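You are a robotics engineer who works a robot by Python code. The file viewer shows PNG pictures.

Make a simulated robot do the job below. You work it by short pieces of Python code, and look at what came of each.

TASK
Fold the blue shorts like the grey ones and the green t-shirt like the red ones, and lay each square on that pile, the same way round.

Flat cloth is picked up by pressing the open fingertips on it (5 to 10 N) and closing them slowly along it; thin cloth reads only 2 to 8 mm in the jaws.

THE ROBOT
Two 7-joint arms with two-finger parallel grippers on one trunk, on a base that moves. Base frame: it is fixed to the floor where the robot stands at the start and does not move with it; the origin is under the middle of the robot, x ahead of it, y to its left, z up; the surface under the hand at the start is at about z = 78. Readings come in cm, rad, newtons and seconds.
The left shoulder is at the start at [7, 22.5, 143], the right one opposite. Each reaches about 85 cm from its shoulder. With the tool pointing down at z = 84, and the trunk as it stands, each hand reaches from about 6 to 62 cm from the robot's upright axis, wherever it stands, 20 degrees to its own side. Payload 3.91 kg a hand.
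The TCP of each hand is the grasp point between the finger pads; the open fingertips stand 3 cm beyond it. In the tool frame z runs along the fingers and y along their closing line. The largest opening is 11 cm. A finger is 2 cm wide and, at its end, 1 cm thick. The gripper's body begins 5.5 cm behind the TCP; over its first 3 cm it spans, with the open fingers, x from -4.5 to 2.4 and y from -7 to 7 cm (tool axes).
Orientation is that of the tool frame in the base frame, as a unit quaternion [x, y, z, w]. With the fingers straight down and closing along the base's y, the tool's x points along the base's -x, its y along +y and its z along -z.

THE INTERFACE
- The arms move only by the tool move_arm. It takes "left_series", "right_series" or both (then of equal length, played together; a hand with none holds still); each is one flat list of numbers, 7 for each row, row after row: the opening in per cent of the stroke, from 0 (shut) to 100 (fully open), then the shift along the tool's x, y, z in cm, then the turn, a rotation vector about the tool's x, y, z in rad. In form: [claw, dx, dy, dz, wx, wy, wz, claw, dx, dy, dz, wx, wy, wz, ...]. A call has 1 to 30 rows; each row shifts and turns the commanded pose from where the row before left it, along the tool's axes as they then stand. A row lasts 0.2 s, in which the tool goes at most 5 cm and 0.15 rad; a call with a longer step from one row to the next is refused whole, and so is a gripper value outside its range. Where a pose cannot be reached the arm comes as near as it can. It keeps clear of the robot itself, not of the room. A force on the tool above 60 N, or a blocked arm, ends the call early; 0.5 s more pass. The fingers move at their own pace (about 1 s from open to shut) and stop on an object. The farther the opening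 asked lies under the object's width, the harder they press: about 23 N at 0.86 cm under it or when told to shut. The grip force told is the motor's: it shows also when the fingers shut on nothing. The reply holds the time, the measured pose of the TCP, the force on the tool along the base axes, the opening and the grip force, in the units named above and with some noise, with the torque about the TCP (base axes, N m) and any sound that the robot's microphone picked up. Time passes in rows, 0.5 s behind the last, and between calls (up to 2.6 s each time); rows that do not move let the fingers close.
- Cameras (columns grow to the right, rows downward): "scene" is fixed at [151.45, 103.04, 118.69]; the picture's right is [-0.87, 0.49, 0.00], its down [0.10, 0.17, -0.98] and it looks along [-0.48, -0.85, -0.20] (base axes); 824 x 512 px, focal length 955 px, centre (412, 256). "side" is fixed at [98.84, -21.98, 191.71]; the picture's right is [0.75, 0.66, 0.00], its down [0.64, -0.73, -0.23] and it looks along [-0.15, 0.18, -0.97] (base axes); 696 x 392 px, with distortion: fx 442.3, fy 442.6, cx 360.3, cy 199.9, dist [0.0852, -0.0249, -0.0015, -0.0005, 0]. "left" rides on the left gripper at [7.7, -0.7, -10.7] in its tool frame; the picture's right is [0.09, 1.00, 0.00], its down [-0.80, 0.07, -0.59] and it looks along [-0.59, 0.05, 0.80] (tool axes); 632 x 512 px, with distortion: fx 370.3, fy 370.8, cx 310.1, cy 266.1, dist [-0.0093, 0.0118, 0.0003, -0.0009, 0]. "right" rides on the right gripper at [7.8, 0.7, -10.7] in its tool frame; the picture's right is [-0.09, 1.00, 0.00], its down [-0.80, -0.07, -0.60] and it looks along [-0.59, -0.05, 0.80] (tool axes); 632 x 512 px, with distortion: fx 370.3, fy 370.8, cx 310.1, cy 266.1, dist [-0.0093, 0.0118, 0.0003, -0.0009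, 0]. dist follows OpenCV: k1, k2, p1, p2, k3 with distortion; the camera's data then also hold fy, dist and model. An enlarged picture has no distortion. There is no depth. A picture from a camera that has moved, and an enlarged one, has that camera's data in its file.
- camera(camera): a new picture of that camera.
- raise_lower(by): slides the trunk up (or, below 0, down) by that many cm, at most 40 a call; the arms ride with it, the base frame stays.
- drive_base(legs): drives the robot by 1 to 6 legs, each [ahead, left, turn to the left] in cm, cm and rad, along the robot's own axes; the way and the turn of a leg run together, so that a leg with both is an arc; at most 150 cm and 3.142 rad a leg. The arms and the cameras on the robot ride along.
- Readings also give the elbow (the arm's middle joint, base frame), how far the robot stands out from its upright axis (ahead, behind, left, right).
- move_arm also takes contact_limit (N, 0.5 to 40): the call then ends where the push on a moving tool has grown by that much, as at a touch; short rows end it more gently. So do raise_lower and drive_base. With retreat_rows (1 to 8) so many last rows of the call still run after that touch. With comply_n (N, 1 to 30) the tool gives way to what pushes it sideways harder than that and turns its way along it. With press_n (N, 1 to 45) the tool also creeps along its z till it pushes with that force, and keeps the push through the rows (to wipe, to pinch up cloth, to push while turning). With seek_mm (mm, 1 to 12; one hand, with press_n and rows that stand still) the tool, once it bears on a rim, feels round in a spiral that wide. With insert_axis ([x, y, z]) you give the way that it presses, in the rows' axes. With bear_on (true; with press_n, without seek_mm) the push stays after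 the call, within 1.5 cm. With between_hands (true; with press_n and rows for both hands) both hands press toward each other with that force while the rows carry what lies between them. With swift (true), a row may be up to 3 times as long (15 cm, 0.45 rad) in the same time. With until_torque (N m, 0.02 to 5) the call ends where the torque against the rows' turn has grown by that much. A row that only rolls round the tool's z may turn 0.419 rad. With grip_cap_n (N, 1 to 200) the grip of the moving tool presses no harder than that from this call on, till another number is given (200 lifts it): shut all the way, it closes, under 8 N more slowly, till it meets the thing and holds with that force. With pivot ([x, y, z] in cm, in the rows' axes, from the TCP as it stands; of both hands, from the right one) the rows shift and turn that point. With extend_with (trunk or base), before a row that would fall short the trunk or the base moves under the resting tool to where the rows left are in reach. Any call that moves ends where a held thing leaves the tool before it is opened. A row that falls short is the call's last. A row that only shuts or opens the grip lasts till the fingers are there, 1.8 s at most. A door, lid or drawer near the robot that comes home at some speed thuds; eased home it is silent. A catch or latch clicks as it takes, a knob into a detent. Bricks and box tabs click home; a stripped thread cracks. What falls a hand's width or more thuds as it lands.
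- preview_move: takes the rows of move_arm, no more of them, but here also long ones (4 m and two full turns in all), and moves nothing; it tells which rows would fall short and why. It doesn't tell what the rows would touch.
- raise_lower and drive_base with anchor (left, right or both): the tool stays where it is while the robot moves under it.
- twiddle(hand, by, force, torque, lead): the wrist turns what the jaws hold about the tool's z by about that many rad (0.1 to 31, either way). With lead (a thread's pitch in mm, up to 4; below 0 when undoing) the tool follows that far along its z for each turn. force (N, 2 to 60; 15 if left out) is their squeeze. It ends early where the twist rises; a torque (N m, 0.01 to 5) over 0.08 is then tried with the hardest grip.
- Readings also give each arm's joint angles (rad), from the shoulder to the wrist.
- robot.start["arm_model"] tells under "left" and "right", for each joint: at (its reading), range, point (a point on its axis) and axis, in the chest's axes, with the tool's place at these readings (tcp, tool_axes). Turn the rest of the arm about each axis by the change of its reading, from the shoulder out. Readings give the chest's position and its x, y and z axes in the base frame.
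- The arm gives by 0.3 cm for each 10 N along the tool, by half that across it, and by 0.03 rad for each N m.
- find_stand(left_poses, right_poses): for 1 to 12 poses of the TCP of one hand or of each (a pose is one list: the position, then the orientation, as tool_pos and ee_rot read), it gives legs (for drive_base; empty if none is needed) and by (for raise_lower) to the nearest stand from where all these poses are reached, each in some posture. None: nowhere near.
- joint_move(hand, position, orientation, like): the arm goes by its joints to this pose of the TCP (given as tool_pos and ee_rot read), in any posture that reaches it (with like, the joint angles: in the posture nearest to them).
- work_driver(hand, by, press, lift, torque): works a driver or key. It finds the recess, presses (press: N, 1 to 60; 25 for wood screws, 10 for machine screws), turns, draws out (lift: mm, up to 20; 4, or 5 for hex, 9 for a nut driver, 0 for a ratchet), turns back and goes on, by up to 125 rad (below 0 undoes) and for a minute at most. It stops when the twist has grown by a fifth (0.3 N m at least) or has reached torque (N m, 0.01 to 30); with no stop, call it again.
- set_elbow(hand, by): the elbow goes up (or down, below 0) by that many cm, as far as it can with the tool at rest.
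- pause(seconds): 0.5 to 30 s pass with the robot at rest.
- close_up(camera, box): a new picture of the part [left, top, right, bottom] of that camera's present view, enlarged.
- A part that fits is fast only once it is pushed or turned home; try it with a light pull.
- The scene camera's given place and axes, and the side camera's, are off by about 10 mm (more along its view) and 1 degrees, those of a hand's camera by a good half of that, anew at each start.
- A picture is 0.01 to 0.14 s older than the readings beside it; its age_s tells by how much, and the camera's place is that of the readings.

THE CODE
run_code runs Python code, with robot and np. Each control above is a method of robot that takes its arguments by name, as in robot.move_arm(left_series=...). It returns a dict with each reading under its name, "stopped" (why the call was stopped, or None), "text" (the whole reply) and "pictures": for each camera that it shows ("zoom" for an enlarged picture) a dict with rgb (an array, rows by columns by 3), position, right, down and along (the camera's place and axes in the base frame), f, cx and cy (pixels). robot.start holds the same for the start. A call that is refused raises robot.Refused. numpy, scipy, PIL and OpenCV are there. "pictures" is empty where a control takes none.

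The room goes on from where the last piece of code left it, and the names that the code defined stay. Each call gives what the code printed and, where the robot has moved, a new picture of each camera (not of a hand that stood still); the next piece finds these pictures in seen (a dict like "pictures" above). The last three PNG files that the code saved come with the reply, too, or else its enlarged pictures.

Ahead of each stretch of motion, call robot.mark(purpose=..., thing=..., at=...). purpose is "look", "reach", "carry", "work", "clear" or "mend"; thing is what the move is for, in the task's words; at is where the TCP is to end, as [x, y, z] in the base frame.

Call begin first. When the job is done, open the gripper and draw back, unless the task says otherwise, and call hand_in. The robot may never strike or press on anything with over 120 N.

Request:
begin()

```text
The code runs in /workdir/runs/start0.
t: 0.0
left_tool_pos: [43.5, 8.52, 99.18]
left_ee_rot: [0.0, 1.0, 0.0, -0.001]
left_ft_force: [0.0, 0.0, 0.0]
left_moment: [0.0, 0.0, 0.0]
left_grip_width: 11.0
left_gripper_force: 0.1
left_joint angles: [0.047, 0.005, -0.403, 1.73, 0.112, -1.772, 0.293]
left_elbow: [10.2, 21.9, 113.1]
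right_tool_pos: [26.55, -15.53, 101.78]
right_ee_rot: [0.001, 1.0, 0.0, -0.001]
right_ft_force: [0.0, 0.0, 0.0]
right_moment: [0.0, 0.0, 0.0]
right_grip_width: 11.0
right_gripper_force: 0.0
right_joint angles: [-0.588, 0.131, -0.236, 2.33, -0.148, -1.731, 0.415]
right_elbow: [-7.9, -26.0, 117.1]
trunk travel left (down, up): [-92.5, 1.5]
robot x, y, heading: [0.21, 0.22, 0.002]
stands out: [48.0, 26.0, 28.0, 32.0]
chest position: [0.28, -0.05, 142.98]
chest axes: [[1.0, 0.0, -0.0019], [0.0, 1.0, 0.0003], [0.0019, -0.0003, 1.0]]
at 0 s; pictures: scene, right, left, side
```

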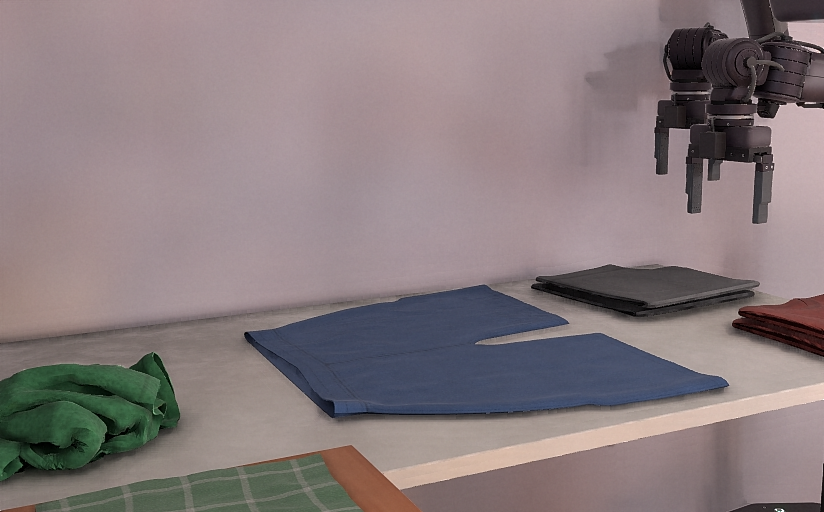

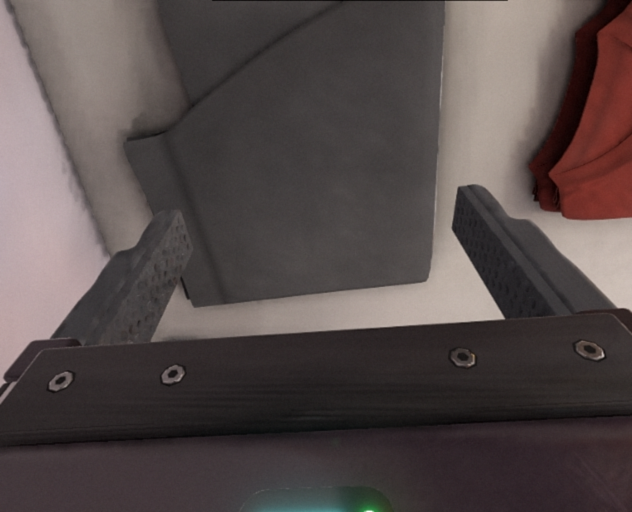

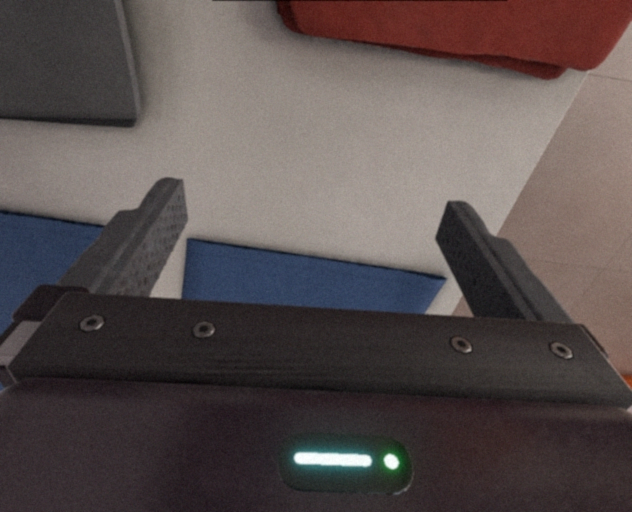

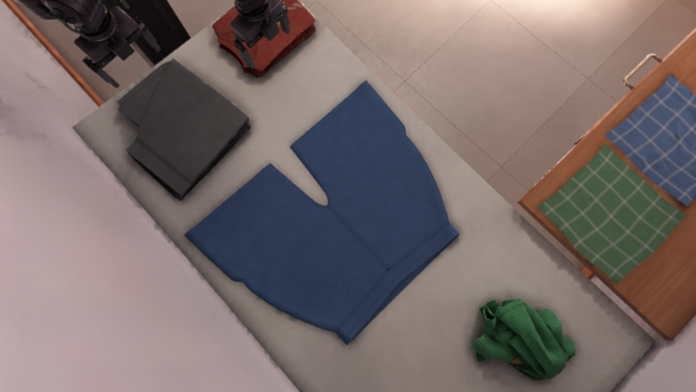

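```python
import cv2, json
from PIL import Image
print(robot.start.keys())
for k,v in robot.start['pictures'].items():
    print(k,{a:(b if a!='rgb' else b.shape) for a,b in v.items()})
print(robot.start['arm_model'])
print(robot.start['text'])
def proj(pic,P):
    P=np.atleast_2d(np.array(P,float))
    d=P-np.array(pic['position'])
    x=d@np.array(pic['right']);y=d@np.array(pic['down']);z=d@np.array(pic['along'])
    z=np.where(z>1e-3,z,np.nan)
    x=x/z;y=y/z
    if 'dist' in pic and pic['dist'] is not None:
        k1,k2,p1,p2,k3=pic['dist'];r2=x*x+y*y
        s=1+k1*r2+k2*r2**2+k3*r2**3
        bad=r2>1.6
        x,y=x*s+2*p1*x*y+p2*(r2+2*x*x),y*s+p1*(r2+2*y*y)+2*p2*x*y
        x=np.where(bad,np.nan,x)
    return np.stack([pic['f']*x+pic['cx'],pic.get('fy',pic['f'])*y+pic['cy']],-1)
def ray(pic,u,v):
    K=np.array([[pic['f'],0,pic['cx']],[0,pic.get('fy',pic['f']),pic['cy']],[0,0,1.]])
    D=np.array(pic.get('dist') if pic.get('dist') is not None else [0,0,0,0,0],float)
    p=cv2.undistortPoints(np.array([[[u,v]]],float),K,D)[0,0]
    d=p[0]*np.array(pic['right'])+p[1]*np.array(pic['down'])+np.array(pic['along'])
    return np.array(pic['position'],float),d/np.linalg.norm(d)
def onz(pic,u,v,z=78):
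    o,d=ray(pic,u,v); return o+d*(z-o[2])/d[2]
def tri(*obs):
    A=np.zeros((3,3));b=np.zeros(3);rs=[]
    for pic,u,v in obs:
        o,d=ray(pic,u,v);M=np.eye(3)-np.outer(d,d);A+=M;b+=M@o;rs.append((o,M))
    p=np.linalg.solve(A,b)
    return p,[np.linalg.norm(M@(p-o)) for o,M in rs]
def top(pic,x0,x1,y0,y1,z=78,s=6,grid=10):
    xs=x0+(np.arange(int((x1-x0)*s))+.5)/s; ys=y1-(np.arange(int((y1-y0)*s))+.5)/s
    X,Y=np.meshgrid(xs,ys)
    uv=proj(pic,np.stack([X.ravel(),Y.ravel(),np.full(X.size,z)],1))
    uv=np.nan_to_num(uv,nan=-100).astype(np.float32).reshape(X.shape+(2,))
    im=cv2.remap(np.ascontiguousarray(pic['rgb']),uv[...,0],uv[...,1],cv2.INTER_CUBIC)
    if grid:
        ov=im.copy()
        for x in range(int(np.ceil(x0/grid)*grid),int(x1)+1,grid):
            c=int((x-x0)*s);cv2.line(ov,(c,0),(c,im.shape[0]),(255,255,0),1)
        for y in range(int(np.ceil(y0/grid)*grid),int(y1)+1,grid):
            r=int((y1-y)*s);cv2.line(ov,(0,r),(im.shape[1],r),(255,255,0),1)
        im=cv2.addWeighted(ov,.25,im,.75,0)
        for x in range(int(np.ceil(x0/grid)*grid),int(x1)+1,grid):
            cv2.putText(im,str(x),(int((x-x0)*s)+2,12),0,.4,(255,255,255),1)
        for y in range(int(np.ceil(y0/grid)*grid),int(y1)+1,grid):
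            cv2.putText(im,str(y),(2,int((y1-y)*s)-2),0,.4,(255,255,255),1)
    return im
def save(im,name): Image.fromarray(im).save(name)
S0=robot.start['pictures']
save(top(S0['side'],-10,200,-90,90,s=5),'top0.png')
```

```text
dict_keys(['stopped', 'text', 't', 'left_tool_pos', 'left_ee_rot', 'left_ft_force', 'left_moment', 'left_grip_width', 'left_gripper_force', 'left_joint angles', 'left_elbow', 'right_tool_pos', 'right_ee_rot', 'right_ft_force', 'right_moment', 'right_grip_width', 'right_gripper_force', 'right_joint angles', 'right_elbow', 'trunk travel left (down, up)', 'robot x, y, heading', 'stands out', 'chest position', 'chest axes', 'pictures', 'arm_model'])
scene {'position': array([151.45, 103.04, 118.69]), 'right': array([-0.8713,  0.4908,  0.    ]), 'down': array([ 0.0974,  0.173 , -0.9801]), 'along': array([-0.481 , -0.854 , -0.1985]), 'f': 954.7, 'cx': 412.0, 'cy': 256.0, 'age_s': 0.07, 'rgb': (512, 824, 3)}
right {'position': array([ 18.83, -14.9 , 112.51]), 'right': array([0.0895, 0.996 , 0.0012]), 'down': array([ 0.8011, -0.0727,  0.5941]), 'along': array([ 0.5919, -0.0522, -0.8044]), 'f': 370.3, 'cx': 310.1, 'cy': 266.1, 'fy': 370.8, 'dist': array([-0.0093,  0.0118,  0.0003, -0.0009,  0.    ]), 'model': 'radial', 'age_s': 0.034, 'rgb': (512, 632, 3)}
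left {'position': array([ 35.75,   7.87, 109.85]), 'right': array([-0.088 ,  0.9961,  0.0014]), 'down': array([0.8016, 0.0699, 0.5938]), 'along': array([ 0.5914,  0.0533, -0.8046]), 'f': 370.3, 'cx': 310.1, 'cy': 266.1, 'fy': 370.8, 'dist': array([-0.0093,  0.0118,  0.0003, -0.0009,  0.    ]), 'model': 'radial', 'age_s': 0.041, 'rgb': (512, 632, 3)}
side {'position': array([ 98.84, -21.98, 191.71]), 'right': array([0.7508, 0.6605, 0.    ]), 'down': array([ 0.6422, -0.7299, -0.2343]), 'along': array([-0.1548,  0.1759, -0.9722]), 'f': 442.3, 'cx': 360.3, 'cy': 199.9, 'fy': 442.6, 'dist': array([ 0.0852, -0.0249, -0.0015, -0.0005,  0.    ]), 'model': 'radial', 'age_s': 0.075, 'rgb': (392, 696, 3)}
{'left': {'at': [0.0466, 0.00471, -0.40352, 1.72892, 0.1124, -1.77064, 0.29304], 'range': [[-1.15192, 2.96706], [-0.40143, 2.56563], [-2.56563, 2.56563], [0.03491, 2.51327], [-1.46608, 1.46608], [-2.00713, 2.00713], [-3.00197, 3.00197]], 'point': [[6.72, 15.55, 0.03], [6.72, 22.55, 0.02], [7.16, 22.59, -8.96], [10.01, 21.9, -29.85], [36.04, 10.71, -26.13], [43.07, 8.59, -24.62], [43.09, 8.59, -30.12]], 'axis': [[0.0, -1.0, 0.0003], [0.9988, 0.0, 0.0485], [-0.0485, -0.0045, 0.9988], [-0.3919, -0.9197, -0.0231], [-0.1925, 0.0574, 0.9796], [-0.2885, -0.9575, -0.0006], [-0.0024, 0.0001, 1.0]], 'slides': [False, False, False, False, False, False, False], 'tcp': [43.12, 8.59, -43.62], 'tool_axes': [[-1.0, -0.0005, -0.0024], [-0.0005, 1.0, -0.0001], [0.0024, -0.0001, -1.0]]}, 'right': {'at': [-0.5873, 0.13177, -0.23597, 2.32967, -0.148, -1.73049, 0.41574], 'range': [[-1.15192, 2.96706], [-0.40143, 2.56563], [-2.56563, 2.56563], [0.03491, 2.51327], [-1.46608, 1.46608], [-2.00713, 2.00713], [-3.00197, 3.00197]], 'point': [[6.72, -15.45, 0.04], [6.72, -22.45, 0.04], [1.79, -23.64, -7.4], [-8.12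, -25.94, -25.87], [19.32, -18.44, -23.28], [26.1, -15.46, -22.07], [26.11, -15.46, -27.57]], 'axis': [[0.0, -1.0, 0.0003], [-0.8335, 0.0002, 0.5525], [-0.5477, -0.1316, -0.8262], [0.2654, -0.9639, -0.0224], [0.1485, 0.0638, -0.9868], [0.403, -0.9152, 0.0015], [0.003, -0.0003, -1.0]], 'slides': [False, False, False, False, False, False, False], 'tcp': [26.15, -15.46, -41.07], 'tool_axes': [[-1.0, 0.001, -0.003], [0.001, 1.0, -0.0003], [0.003, -0.0003, -1.0]]}}
t: 0.0
left_tool_pos: [43.5, 8.52, 99.18]
left_ee_rot: [0.0, 1.0, 0.0, -0.001]
left_ft_force: [0.0, 0.0, 0.0]
left_moment: [0.0, 0.0, 0.0]
left_grip_width: 11.0
left_gripper_force: 0.1
left_joint angles: [0.047, 0.005, -0.403, 1.73, 0.112, -1.772, 0.293]
left_elbow: [10.2, 21.9, 113.1]
right_tool_pos: [26.55, -15.53, 101.78]
right_ee_rot: [0.001, 1.0, 0.0, -0.001]
right_ft_force: [0.0, 0.0, 0.0]
right_moment: [0.0, 0.0, 0.0]
right_grip_width: 11.0
right_gripper_force: 0.0
right_joint angles: [-0.588, 0.131, -0.236, 2.33, -0.148, -1.731, 0.415]
right_elbow: [-7.9, -26.0, 117.1]
trunk travel left (down, up): [-92.5, 1.5]
robot x, y, heading: [0.21, 0.22, 0.002]
stands out: [48.0, 26.0, 28.0, 32.0]
chest position: [0.28, -0.05, 142.98]
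chest axes: [[1.0, 0.0, -0.0019], [0.0, 1.0, 0.0003], [0.0019, -0.0003, 1.0]]
at 0 s; pictures: top0.png
```

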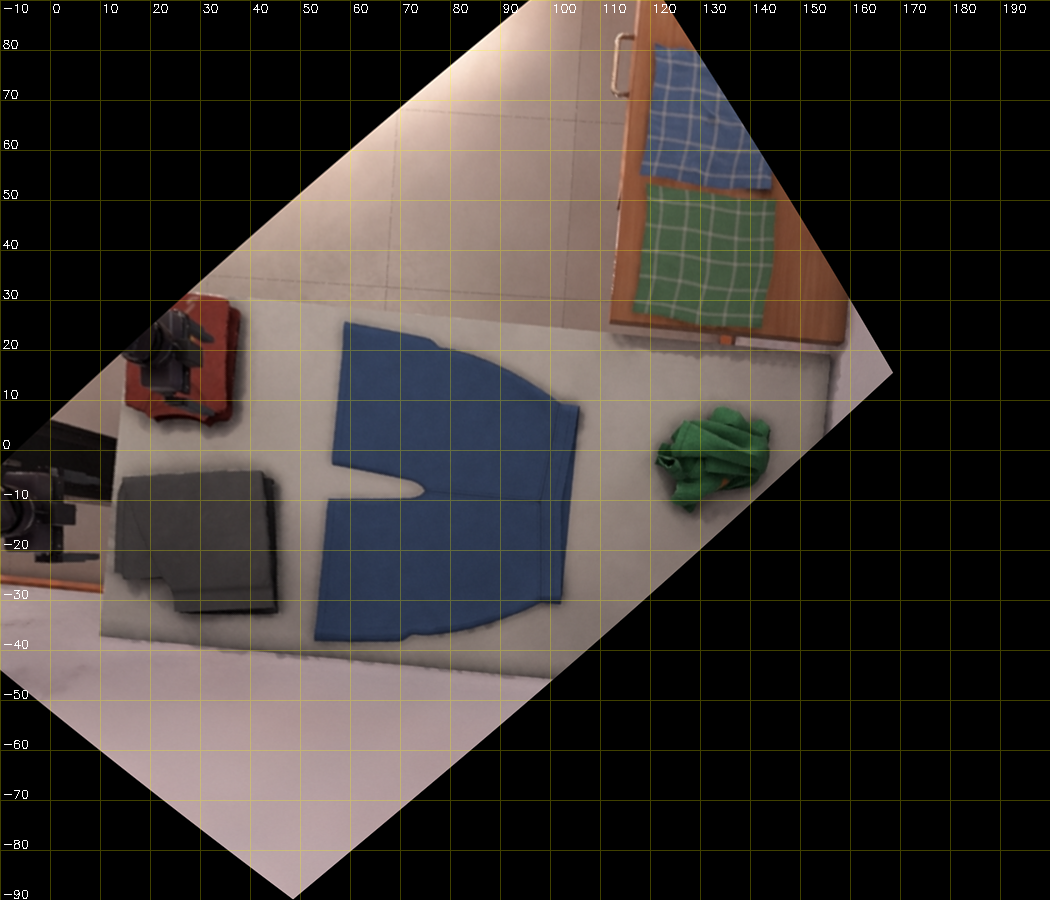

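```python
def zoom(cam,box,name=None):
    r=robot.close_up(camera=cam,box=box);p=r['pictures']['zoom']
    if name: save(p['rgb'],name)
    return p
Zg=zoom('side',[95,45,275,215],'a.png')
Zgs=zoom('scene',[515,235,775,345],'b.png')
Zr=zoom('scene',[700,265,824,375],'c.png')
print(Zg['rgb'].shape,Zgs['rgb'].shape)
```

```text
(390, 696, 3) (512, 824, 3)
at 0 s; pictures: a.png, b.png, c.png
```

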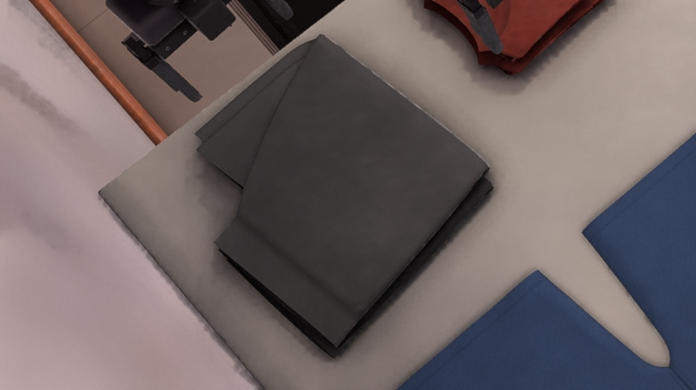

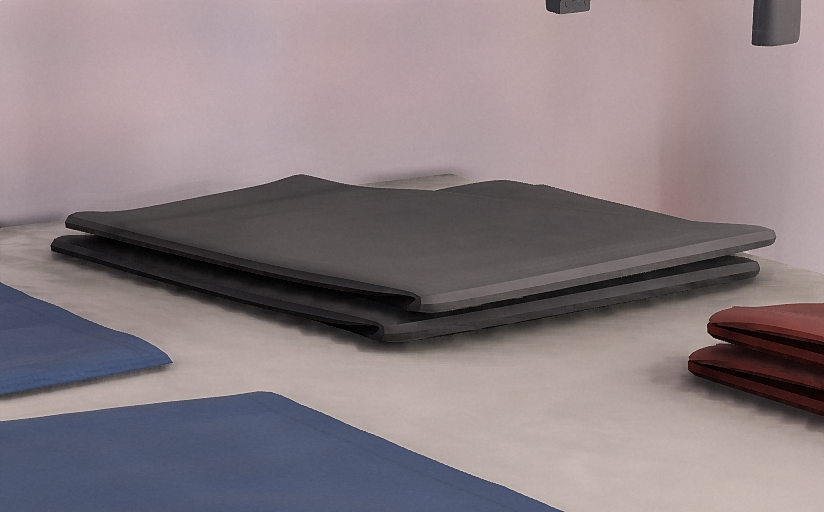

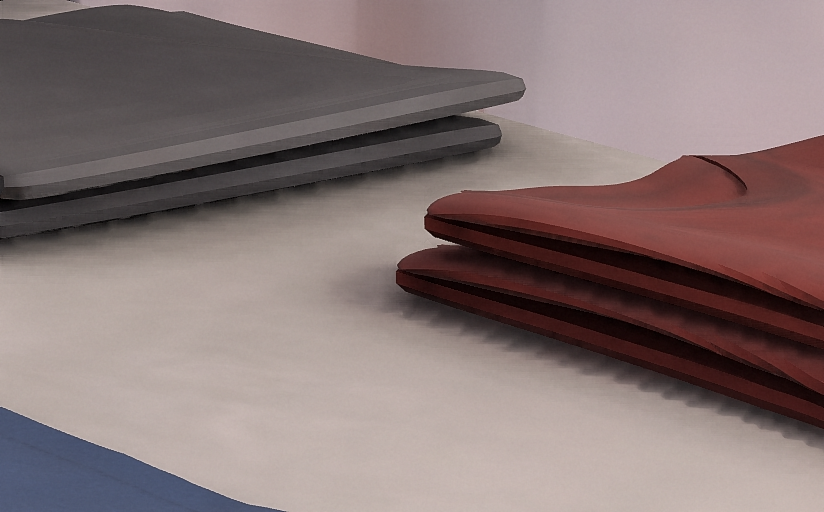

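```python
Zr2=zoom('side',[195,0,335,95],'a.png')
Zt=zoom('side',[455,280,595,392],'b.png')
Zt2=zoom('scene',[0,330,200,490],'c.png')
```

```text
at 0 s; pictures: a.png, b.png, c.png
```

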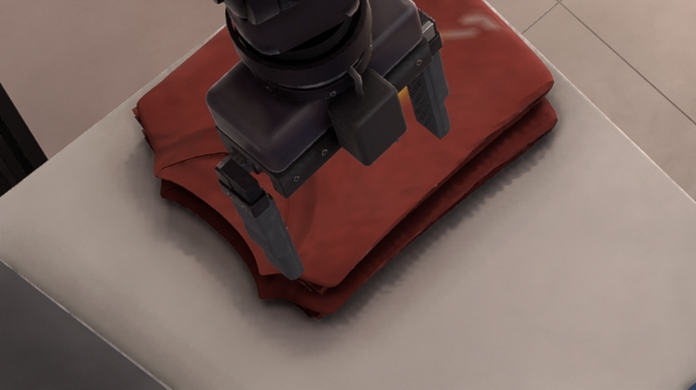

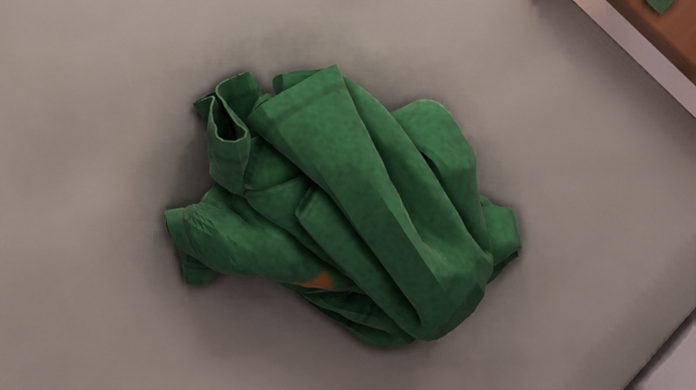

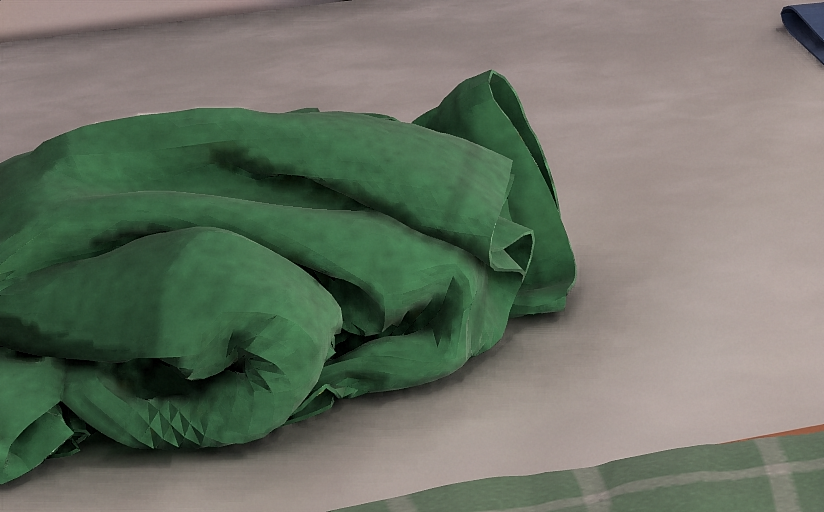

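```python
def gam(im,g=0.6): return (255*(im/255.)**g).astype(np.uint8)
def stretch(im,lo=1,hi=99):
    a,b=np.percentile(im,[lo,hi]);return np.clip((im.astype(float)-a)/(b-a)*255,0,255).astype(np.uint8)
p=zoom('right',[90,0,470,320]);save(cv2.resize(stretch(gam(p['rgb'])),None,fx=1.5,fy=1.5,interpolation=cv2.INTER_CUBIC),'a.png')
p=zoom('side',[110,85,226,205]);save(cv2.resize(stretch(gam(p['rgb'],.5)),None,fx=1.7,fy=1.7,interpolation=cv2.INTER_CUBIC),'b.png')
p=zoom('scene',[522,250,662,335]);save(cv2.resize(stretch(gam(p['rgb'],.5),0.1,99),None,fx=1.4,fy=1.4,interpolation=cv2.INTER_CUBIC),'c.png')
```

```text
at 0 s; pictures: a.png, b.png, c.png
```

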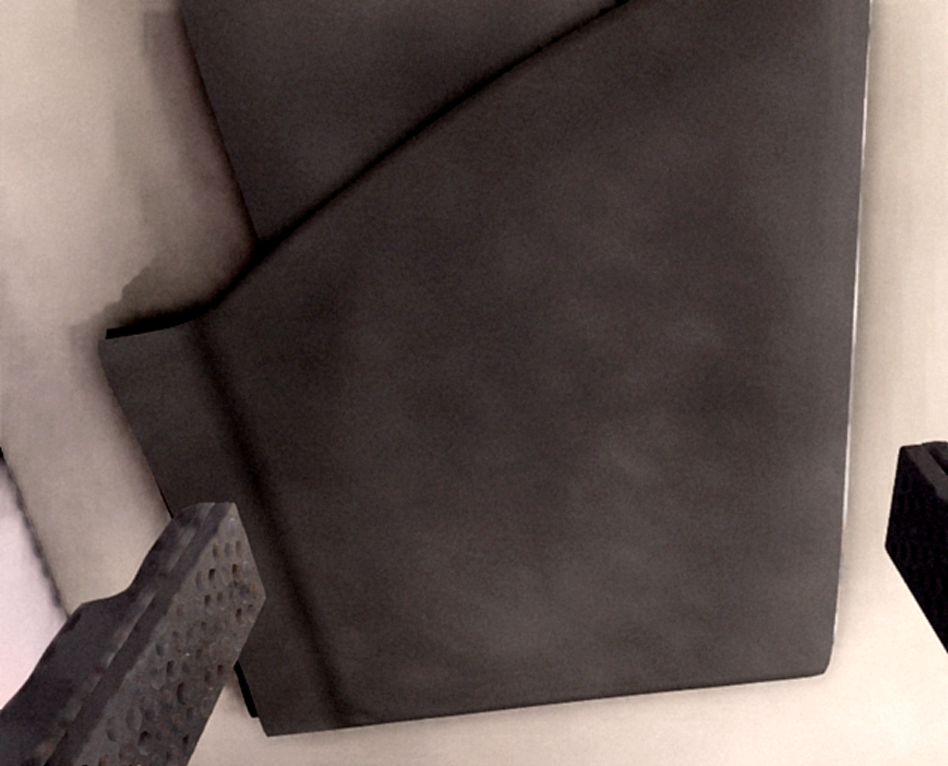

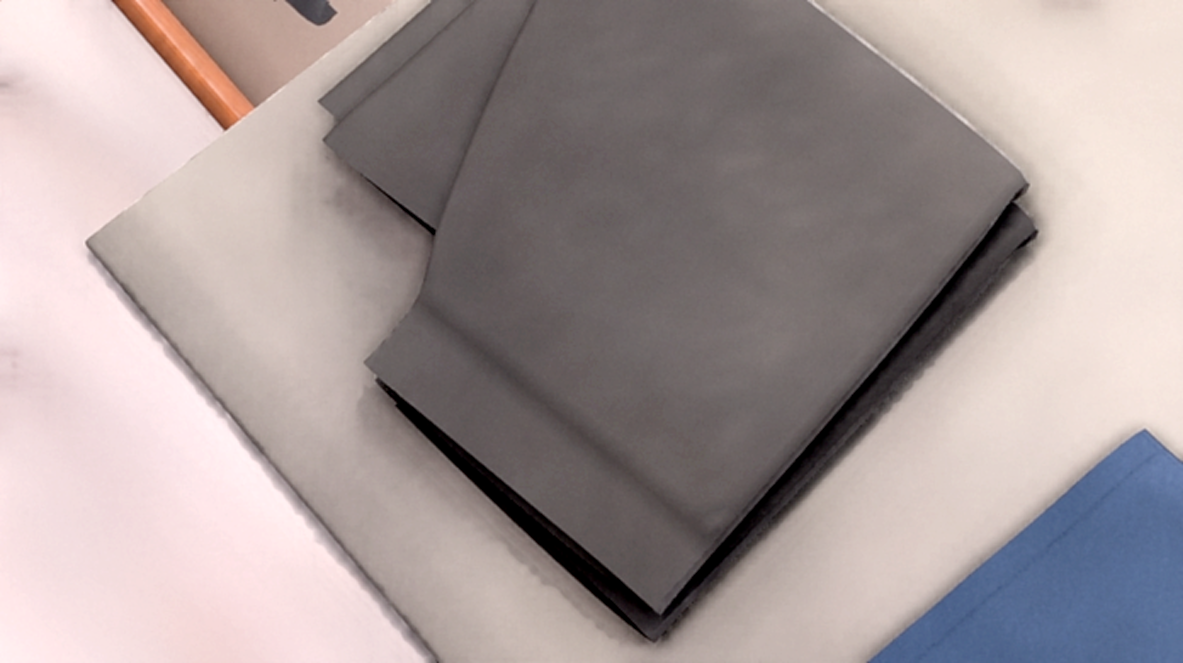

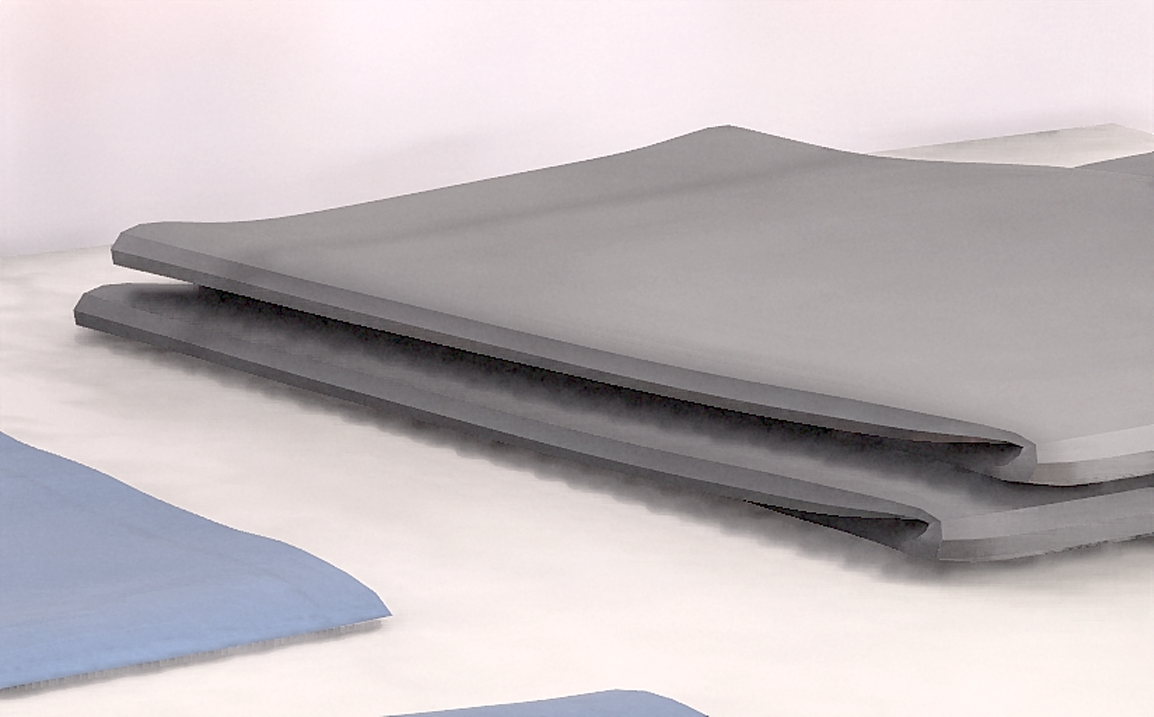

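```python
np.set_printoptions(precision=2,suppress=True)
R0=S0['right'];L0=S0['left']
print('A',tri((Zg,333,347),(Zgs,68,216),(R0,191,306)))
print('B',tri((Zg,489,170),(Zgs,420,300),(R0,429,280),(L0,136,121)))
print('C',tri((Zg,216,243),(Zgs,303,176),(R0,126,142)))
print('D',tri((Zg,322,36),(Zgs,774,232)))
print('E',tri((Zg,198,151),(Zgs,500,181)))
for n,a,b in [('hemL out',(367,80),(729,385)),('hemL in',(290,147),(602,334)),('hemR in',(272,163),(569,323)),('hemR out',(185,236),(485,285)),('waistR',(347,344),(245,334)),('waistL',(459,235),(335,412)),('crotch',(327,205),(475,343))]:
    print(n,tri((S0['side'],*a),(S0['scene'],*b)),onz(S0['side'],*a))
print(onz(L0,188,239),onz(L0,445,278))
print('table corner',onz(S0['side'],73,127),onz(S0['side'],655,342))
save(np.hstack([top(R0,5,65,-45,35,z=82,s=8),top(L0,5,65,-45,35,z=82,s=8)]),'a.png')
save(top(Zg,5,55,-40,5,z=82,s=16,grid=5),'b.png')
```

```text
A (array([ 47.46, -32.07,  80.56]), [np.float64(1.3755698258815041), np.float64(1.7364274034231109), np.float64(0.7385616553169521)])
B (array([45.26, -5.15, 81.12]), [np.float64(0.7347686102297268), np.float64(2.143982350546778), np.float64(0.9547927514777124), np.float64(0.9133492400426377)])
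C (array([ 28.6 , -32.69,  80.68]), [np.float64(1.439553564371539), np.float64(2.416268960335835), np.float64(1.3098146800411974)])
D (array([19.35, -6.99, 82.13]), [np.float64(1.2856998243178326), np.float64(1.285699824317829)])
E (array([ 19.52, -26.7 ,  81.5 ]), [np.float64(1.8083584955481251), np.float64(1.808358495548139)])
hemL out (array([60.8 , 24.28, 79.85]), [np.float64(1.0132087508221825), np.float64(1.0132087508221765)]) [59.29 25.82 78.  ]
hemL in (array([57.69, -3.52, 78.83]), [np.float64(0.7728096728511776), np.float64(0.7728096728511719)]) [56.68 -2.93 78.  ]
hemR in (array([ 57.87, -10.3 ,  79.12]), [np.float64(1.3639711238646404), np.float64(1.3639711238646532)]) [56.2  -9.43 78.  ]
hemR out (array([ 54.9 , -38.62,  78.99]), [np.float64(1.242482003329419), np.float64(1.2424820033294492)]) [ 53.34 -38.2   78.  ]
waistR (array([103.48, -31.11,  78.1 ]), [np.float64(1.4262640977385324), np.float64(1.426264097738507)]) [102.14 -30.63  78.  ]
waistL (array([106.88,   7.74,  79.08]), [np.float64(0.9873755914717239), np.float64(0.9873755914717098)]) [106.05   8.43  78.  ]
crotch (array([76.36, -8.97, 78.77]), [np.float64(1.2702783904744175), np.float64(1.270278390474386)]) [75.06 -8.24 78.  ]
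[56.84 -2.65 78.  ] [59.49 24.88 78.  ]
table corner [ 10.18 -37.    78.  ] [156.3   18.74  78.  ]
at 0 s; pictures: a.png, b.png
```

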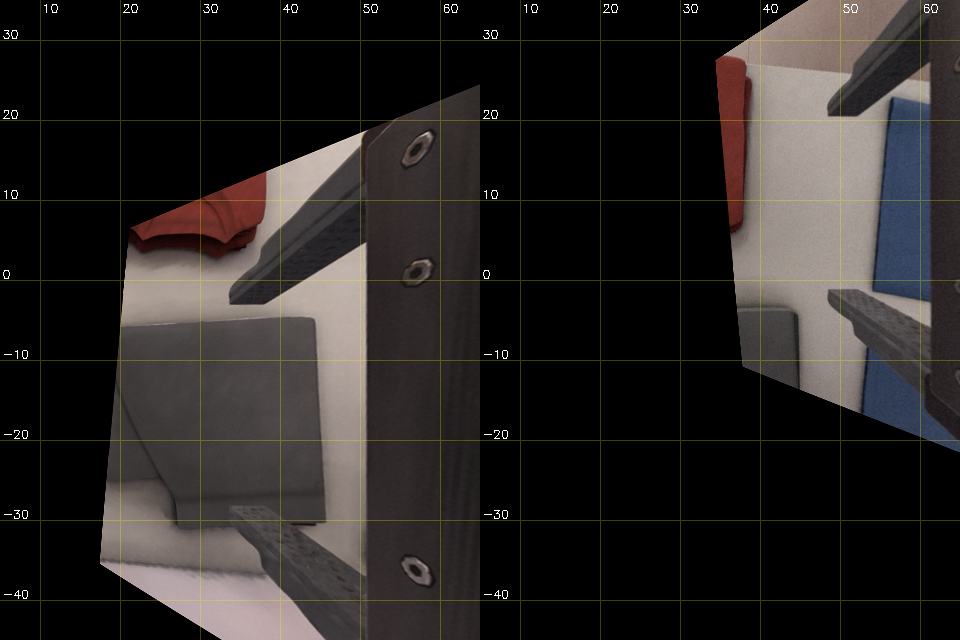

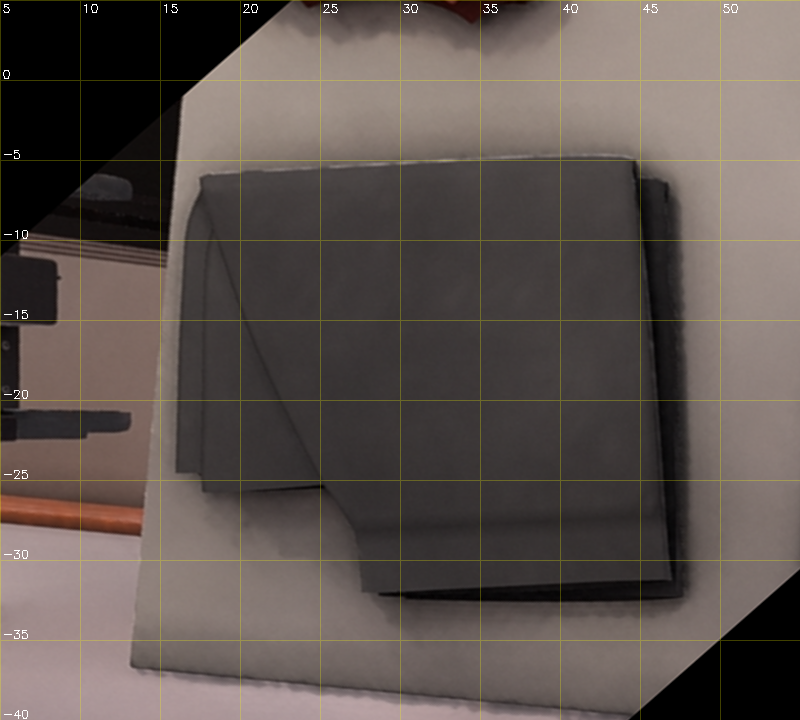

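```python
p=zoom('scene',[400,330,824,512]);save(gam(p['rgb'],.6),'a.png')
p=zoom('side',[0,0,240,135]);save(gam(p['rgb'],.5),'b.png')
print('cab corner',tri((S0['side'],518,203),(S0['scene'],352,446)))
print(onz(S0['scene'],823,470,40),onz(S0['scene'],823,470,20),onz(S0['scene'],730,508,20))
for u,v in [(385,472),(600,427),(823,381)]: print(onz(S0['scene'],u,v))
for u,v in [(330,30),(400,97),(500,195),(560,250),(655,342),(73,127),(190,265),(298,390)]: print(onz(S0['side'],u,v))
```

```text
cab corner (array([112.49,  23.33,  81.71]), [np.float64(0.7435237546644838), np.float64(0.7435237546644792)])
[ -5.53 -10.6   40.  ] [-45.43 -39.48  20.  ] [ -9.47 -36.16  20.  ]
[109.4  22.8  78. ]
[82.36 24.02 78.  ]
[46.45 25.84 78.  ]
[41.09 30.49 78.  ]
[69.59 28.   78.  ]
[107.47  23.85  78.  ]
[127.39  22.2   78.  ]
[156.3   18.74  78.  ]
[ 10.18 -37.    78.  ]
[ 59.67 -42.45  78.  ]
[100.23 -45.84  78.  ]
at 0 s; pictures: a.png, b.png
```

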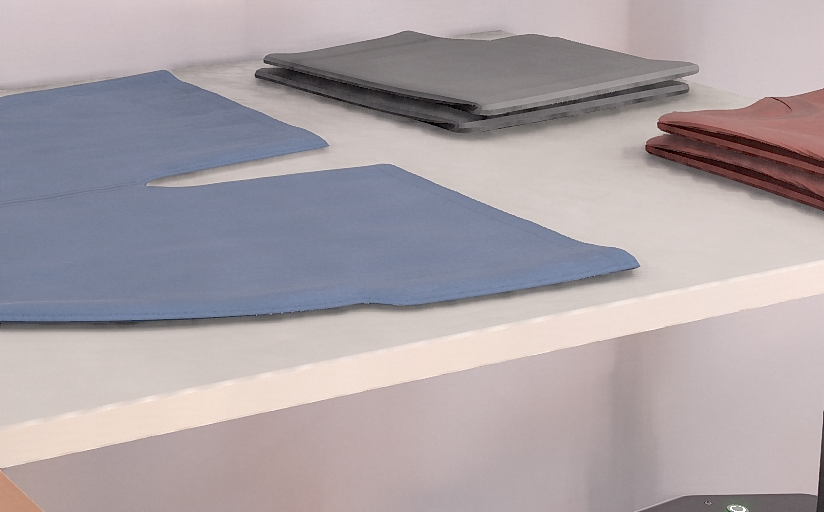

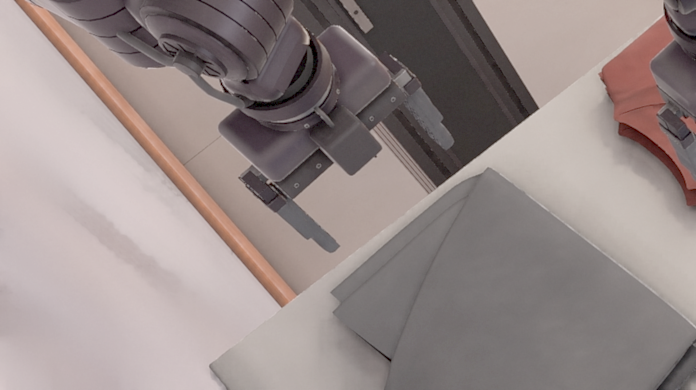

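```python
from scipy.spatial.transform import Rotation as Rot, Slerp
from scipy.optimize import least_squares
AM=robot.start['arm_model']
def fk(hand,q,pts=False):
    m=AM[hand];R=np.eye(3);t=np.zeros(3);P=[]
    for i in range(7):
        p=np.array(m['point'][i]);a=np.array(m['axis'][i]);a=a/np.linalg.norm(a)
        P.append(R@p+t)
        Ri=Rot.from_rotvec(a*(q[i]-m['at'][i])).as_matrix()
        t=R@(p-Ri@p)+t;R=R@Ri
    T=R@np.array(m['tcp'])+t;A=R@np.array(m['tool_axes']).T
    return (T,A,P) if pts else (T,A)
def ik(hand,p,Rm,q0=None):
    m=AM[hand];rg=np.array(m['range']);q0=np.array(m['at'] if q0 is None else q0)
    def f(q):
        T,A=fk(hand,q)
        return np.r_[T-p,20*Rot.from_matrix(A@Rm.T).as_rotvec(),0.02*(q-q0)]
    r=least_squares(f,np.clip(q0,rg[:,0]+.03,rg[:,1]-.03),bounds=(rg[:,0]+.02,rg[:,1]-.02),max_nfev=60)
    return r.x,np.linalg.norm(r.fun[:6])
RD=Rot.from_quat([0,1,0,0])
def ori(yaw=0,tilt=0,tdir=None):
    """yaw (deg): heading the hand faces (camera behind); tilt (deg): fingers swing toward heading tdir"""
    if tdir is None: tdir=yaw
    a=np.radians(tdir);ax=np.array([np.sin(a),-np.cos(a),0])
    return Rot.from_rotvec(ax*np.radians(tilt))*Rot.from_euler('z',yaw,degrees=True)*RD
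print(ori(0,30).as_matrix())
for zc in (118,123,128,133):
    for F,L,t in [(11,-20,0),(13,-20,0),(13,-20,15),(16,-20,20),(68,-20,0),(70,-20,0),(70,-20,10),(72,-20,15),(75,-20,25)]:
        q,e=ik('right',np.array([F,L,81-zc]),ori(0,t).as_matrix())
        print(zc,F,t,round(e,1),q,fk('right',q,True)[2][3]+[0,0,zc])
```

```text
[[-0.87  0.    0.5 ]
 [ 0.    1.    0.  ]
 [-0.5   0.   -0.87]]
118 11 0 5.0 [-0.32  0.95 -1.25  2.49  1.45 -1.59 -0.06] [  1.35 -45.69  99.74]
118 13 0 4.3 [-0.3   0.93 -1.16  2.49  1.45 -1.69 -0.12] [  1.87 -45.42  99.27]
118 13 15 4.9 [ 0.29  1.   -1.52  2.49 -1.45 -1.55  2.98] [ 11.99 -46.7  101.07]
118 16 20 4.3 [ 0.38  1.01 -1.52  2.49 -1.45 -1.55  2.98] [ 13.43 -46.73 101.63]
118 68 0 0.0 [ 0.94 -0.02 -0.01  0.63 -0.13 -1.57  0.15] [ 32.1  -21.83 101.93]
118 70 0 0.0 [ 1.13 -0.03 -0.02  0.3  -0.06 -1.43  0.09] [ 34.7  -21.59 107.07]
118 70 10 0.0 [ 0.86 -0.01 -0.04  0.76 -0.15 -1.44  0.18] [ 30.78 -22.18 100.02]
118 72 15 0.0 [ 0.88  0.   -0.06  0.71 -0.14 -1.33  0.19] [ 31.19 -22.34 100.58]
118 75 25 0.0 [ 0.88  0.02 -0.1   0.69 -0.13 -1.12  0.21] [ 31.15 -22.71 100.52]
123 11 0 0.4 [-1.02  0.13 -0.5   2.49  1.45 -1.21 -1.05] [-17.82 -25.47 105.95]
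123 13 0 0.0 [-0.89  0.49 -0.63  2.49  1.39 -1.35 -0.64] [-13.13 -35.57 104.67]
123 13 15 0.3 [ 0.67  1.06 -2.55  2.49  1.35 -1.1   0.72] [ 15.17 -48.04 109.71]
123 16 20 0.0 [ 0.02  1.23 -1.76  2.49  1.12 -1.    0.6 ] [  6.56 -50.02 111.06]
123 68 0 0.0 [ 1.   -0.02 -0.03  0.39 -0.08 -1.39  0.12] [ 33.04 -21.74 108.53]
123 70 0 1.0 [ 1.15 -0.04 -0.02  0.12 -0.   -1.24  0.04] [ 34.92 -21.37 112.67]
123 70 10 0.0 [ 0.89 -0.01 -0.06  0.57 -0.12 -1.28  0.17] [ 31.26 -22.17 105.68]
123 72 15 0.0 [ 0.92 -0.   -0.08  0.5  -0.11 -1.16  0.17] [ 31.87 -22.17 106.57]
123 75 25 0.0 [ 0.94  0.   -0.12  0.45 -0.1  -0.95  0.18] [ 32.08 -22.27 106.9 ]
128 11 0 0.0 [-1.13  0.62 -0.2   2.39 -0.18 -1.17  0.8 ] [-14.72 -39.58 115.76]
128 13 0 0.0 [-1.12  0.36 -0.15  2.38 -0.06 -1.23  0.44] [-17.73 -32.73 113.88]
128 13 15 0.0 [-1.01  0.91 -0.63  2.36  0.63 -0.89  0.49] [ -8.76 -45.4  116.33]
128 16 20 0.0 [-0.97  0.87 -0.61  2.34  0.64 -0.84  0.45] [ -9.05 -44.58 115.18]
128 68 0 1.0 [ 1.07 -0.04 -0.02  0.12 -0.   -1.16  0.04] [ 33.99 -21.37 115.43]
128 70 0 2.4 [ 1.08 -0.03 -0.02  0.12 -0.   -1.12  0.04] [ 34.07 -21.4  115.61]
128 70 10 0.2 [ 1.06 -0.04 -0.03  0.12 -0.   -1.    0.05] [ 33.87 -21.35 115.18]
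128 72 15 0.6 [ 1.06 -0.03 -0.03  0.12 -0.   -0.9   0.05] [ 33.81 -21.36 115.05]
128 75 25 1.0 [ 1.04 -0.03 -0.05  0.12 -0.   -0.7   0.06] [ 33.57 -21.37 114.57]
133 11 0 0.0 [-1.07  0.46 -0.24  2.22  0.   -1.1   0.51] [-16.08 -35.3  118.24]
133 13 0 0.0 [-1.03  0.35 -0.19  2.21 -0.03 -1.15  0.42] [-16.48 -32.33 116.68]
133 13 15 0.0 [-0.94  0.81 -0.61  2.19  0.49 -0.83  0.56] [ -9.67 -43.39 119.02]
133 16 20 0.0 [-0.95  0.71 -0.53  2.17  0.49 -0.76  0.45] [-11.38 -41.16 118.  ]
133 68 0 2.8 [ 1.   -0.03 -0.02  0.12 -0.   -1.03  0.04] [ 32.99 -21.41 118.46]
133 70 0 4.1 [ 1.   -0.03 -0.02  0.12 -0.   -1.    0.04] [ 33.1  -21.44 118.66]
133 70 10 2.1 [ 0.98 -0.03 -0.03  0.12 -0.   -0.88  0.05] [ 32.82 -21.39 118.17]
133 72 15 2.6 [ 0.98 -0.03 -0.04  0.12 -0.   -0.77  0.05] [ 32.76 -21.41 118.04]
133 75 25 3.1 [ 0.96 -0.03 -0.05  0.12 -0.   -0.58  0.06] [ 32.5  -21.42 117.6 ]
at 0 s; pictures: none, as the robot has not moved
```

```python
st=robot.start
def pose(h,s=None):
    s=st if s is None else s
    return np.array(s[h+'_tool_pos'],float),Rot.from_quat(s[h+'_ee_rot'])
def tips(h,s=None):
    s=st if s is None else s
    p,R=pose(h,s);w=s[h+'_grip_width']/2
    return np.array([p+R.apply([x,sg*(w+y),3]) for sg in(-1,1) for x,y in((-1,0),(1,0),(1,1),(-1,1))])
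def mark(pic,P,sc=1,col=(0,255,0),g=.6):
    im=cv2.resize(gam(pic['rgb'],g),None,fx=sc,fy=sc,interpolation=cv2.INTER_CUBIC)
    for u,v in proj(pic,P):
        if np.isfinite(u): cv2.circle(im,(int(round((u+.5)*sc-.5)),int(round((v+.5)*sc-.5))),2,col,-1)
    return im
T0=np.vstack([tips('left'),tips('right')])
C1=zoom('scene',[640,140,790,235]);save(mark(C1,T0),'a.png')
C2=zoom('side',[70,25,186,95]);C3=zoom('side',[205,10,321,80])
save(np.vstack([mark(C2,T0),mark(C3,T0)]),'b.png')
save(np.hstack([mark(L0,tips('left')),mark(R0,tips('right'))]),'c.png')
print(C2['rgb'].shape, {k:v for k,v in C1.items() if k!='rgb'})
```

```text
(390, 696, 3) {'position': array([151.45, 103.04, 118.69]), 'right': array([-0.87,  0.49,  0.  ]), 'down': array([ 0.1 ,  0.17, -0.98]), 'along': array([-0.48, -0.85, -0.2 ]), 'f': 5145.3, 'cx': -1221.0, 'cy': 625.2, 'age_s': 0.07}
at 0 s; pictures: a.png, b.png, c.png
```

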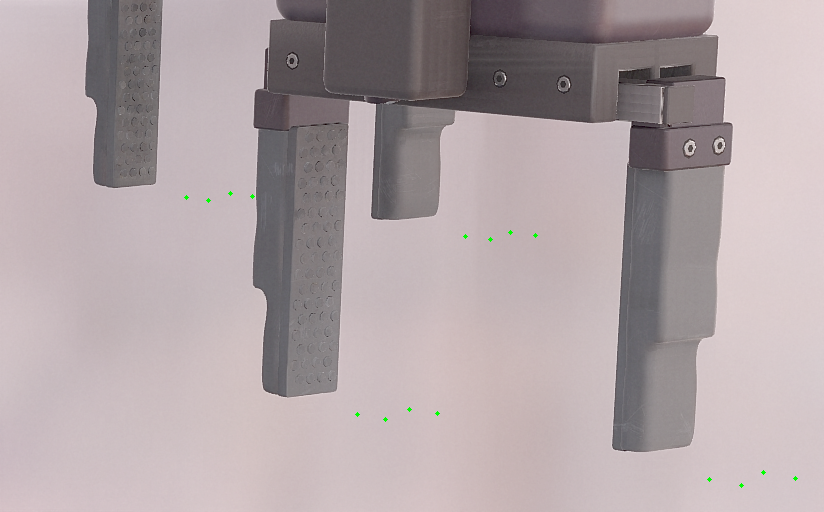

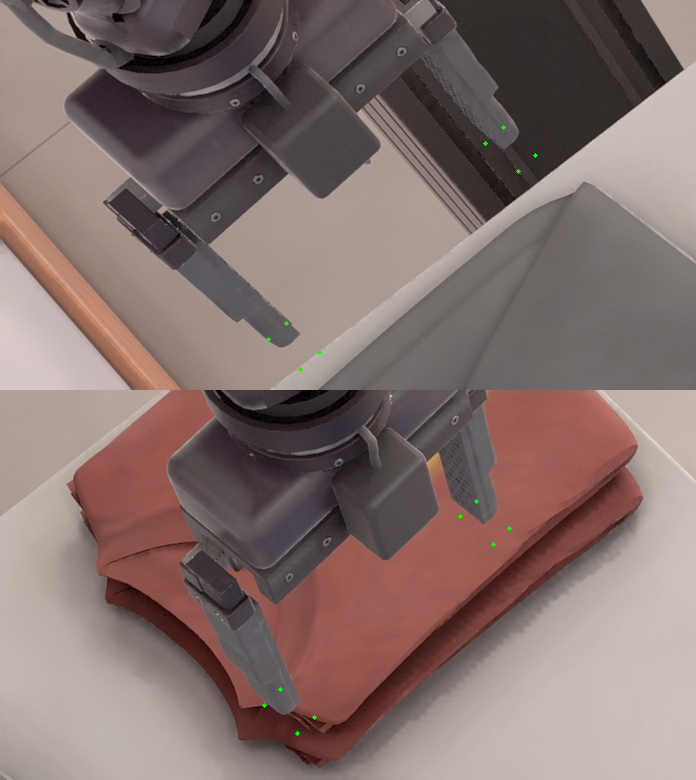

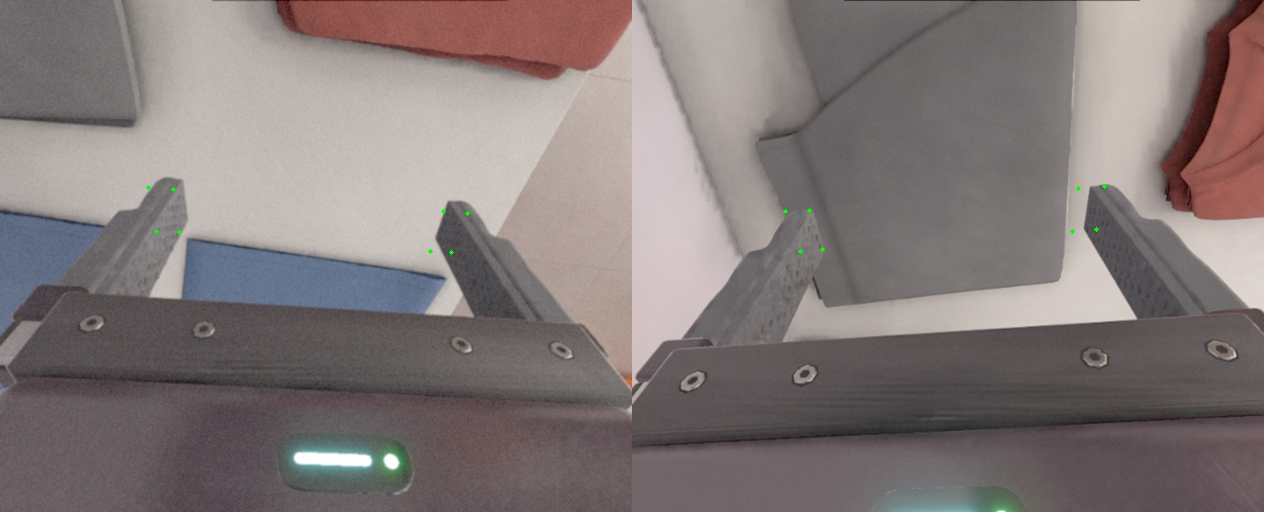

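```python
CAL=[]  # (cam, pic, world point, u, v)
def tipc(h,sg,s=None):
    s=st if s is None else s
    p,R=pose(h,s);return p+R.apply([0,sg*(s[h+'_grip_width']/2+.45),3])
for pic,cam,h,sg,u,v in [(C1,'scene','right',-1,125,184),(C1,'scene','right',1,405,216),(C1,'scene','left',-1,300,393),(C1,'scene','left',1,653,447),
  (C2,'side','right',-1,283,337),(C2,'side','right',1,505,138),(C3,'side','left',-1,283,314),(C3,'side','left',1,484,124)]:
    CAL.append((cam,pic,tipc(h,sg),u,v))
def show(r):
    global st
    if 'left_tool_pos' in r: st=r
    print('t',r.get('t'),'stopped',r.get('stopped'),'base',r.get('robot x, y, heading'),'chest z',r.get('chest position',[0,0,0])[2])
    for h in('left','right'):
        if h+'_tool_pos' in r:
            print(' ',h,np.array(r[h+'_tool_pos']),'z',pose(h,r)[1].apply([0,0,1]),'y',pose(h,r)[1].apply([0,1,0]),'F',np.array(r[h+'_ft_force']),'w',r[h+'_grip_width'],'g',r[h+'_gripper_force'],'elb',r[h+'_elbow'])
    ex=[l for l in r['text'].split('\n') if not l.startswith(('t:','left_','right_','trunk travel','robot x','stands out','chest '))]
    if ex: print('  >>',' | '.join(ex))
    return r
robot.mark(purpose='reach',thing='blue shorts',at=[60,22,99])
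r=show(robot.drive_base(legs=[[-18,8,0],[0,52,-0.5]]))
```

```text
t 4.6 stopped None base [-5.55, 58.33, -0.502] chest z 142.98
  left [36.87 44.9  99.21] z [-0.  0. -1.] y [0.48 0.88 0.  ] F [-0.1 -0.7 -0.1] w 11.0 g 0.1 elb [14.2, 72.7, 113.1]
  right [ 10.44  31.97 101.75] z [-0.  0. -1.] y [0.48 0.88 0.  ] F [-0.1  1.1 -0.6] w 11.0 g 0.1 elb [-24.7, 39.5, 117.1]
at 5 s; pictures: scene, right, left, side
```

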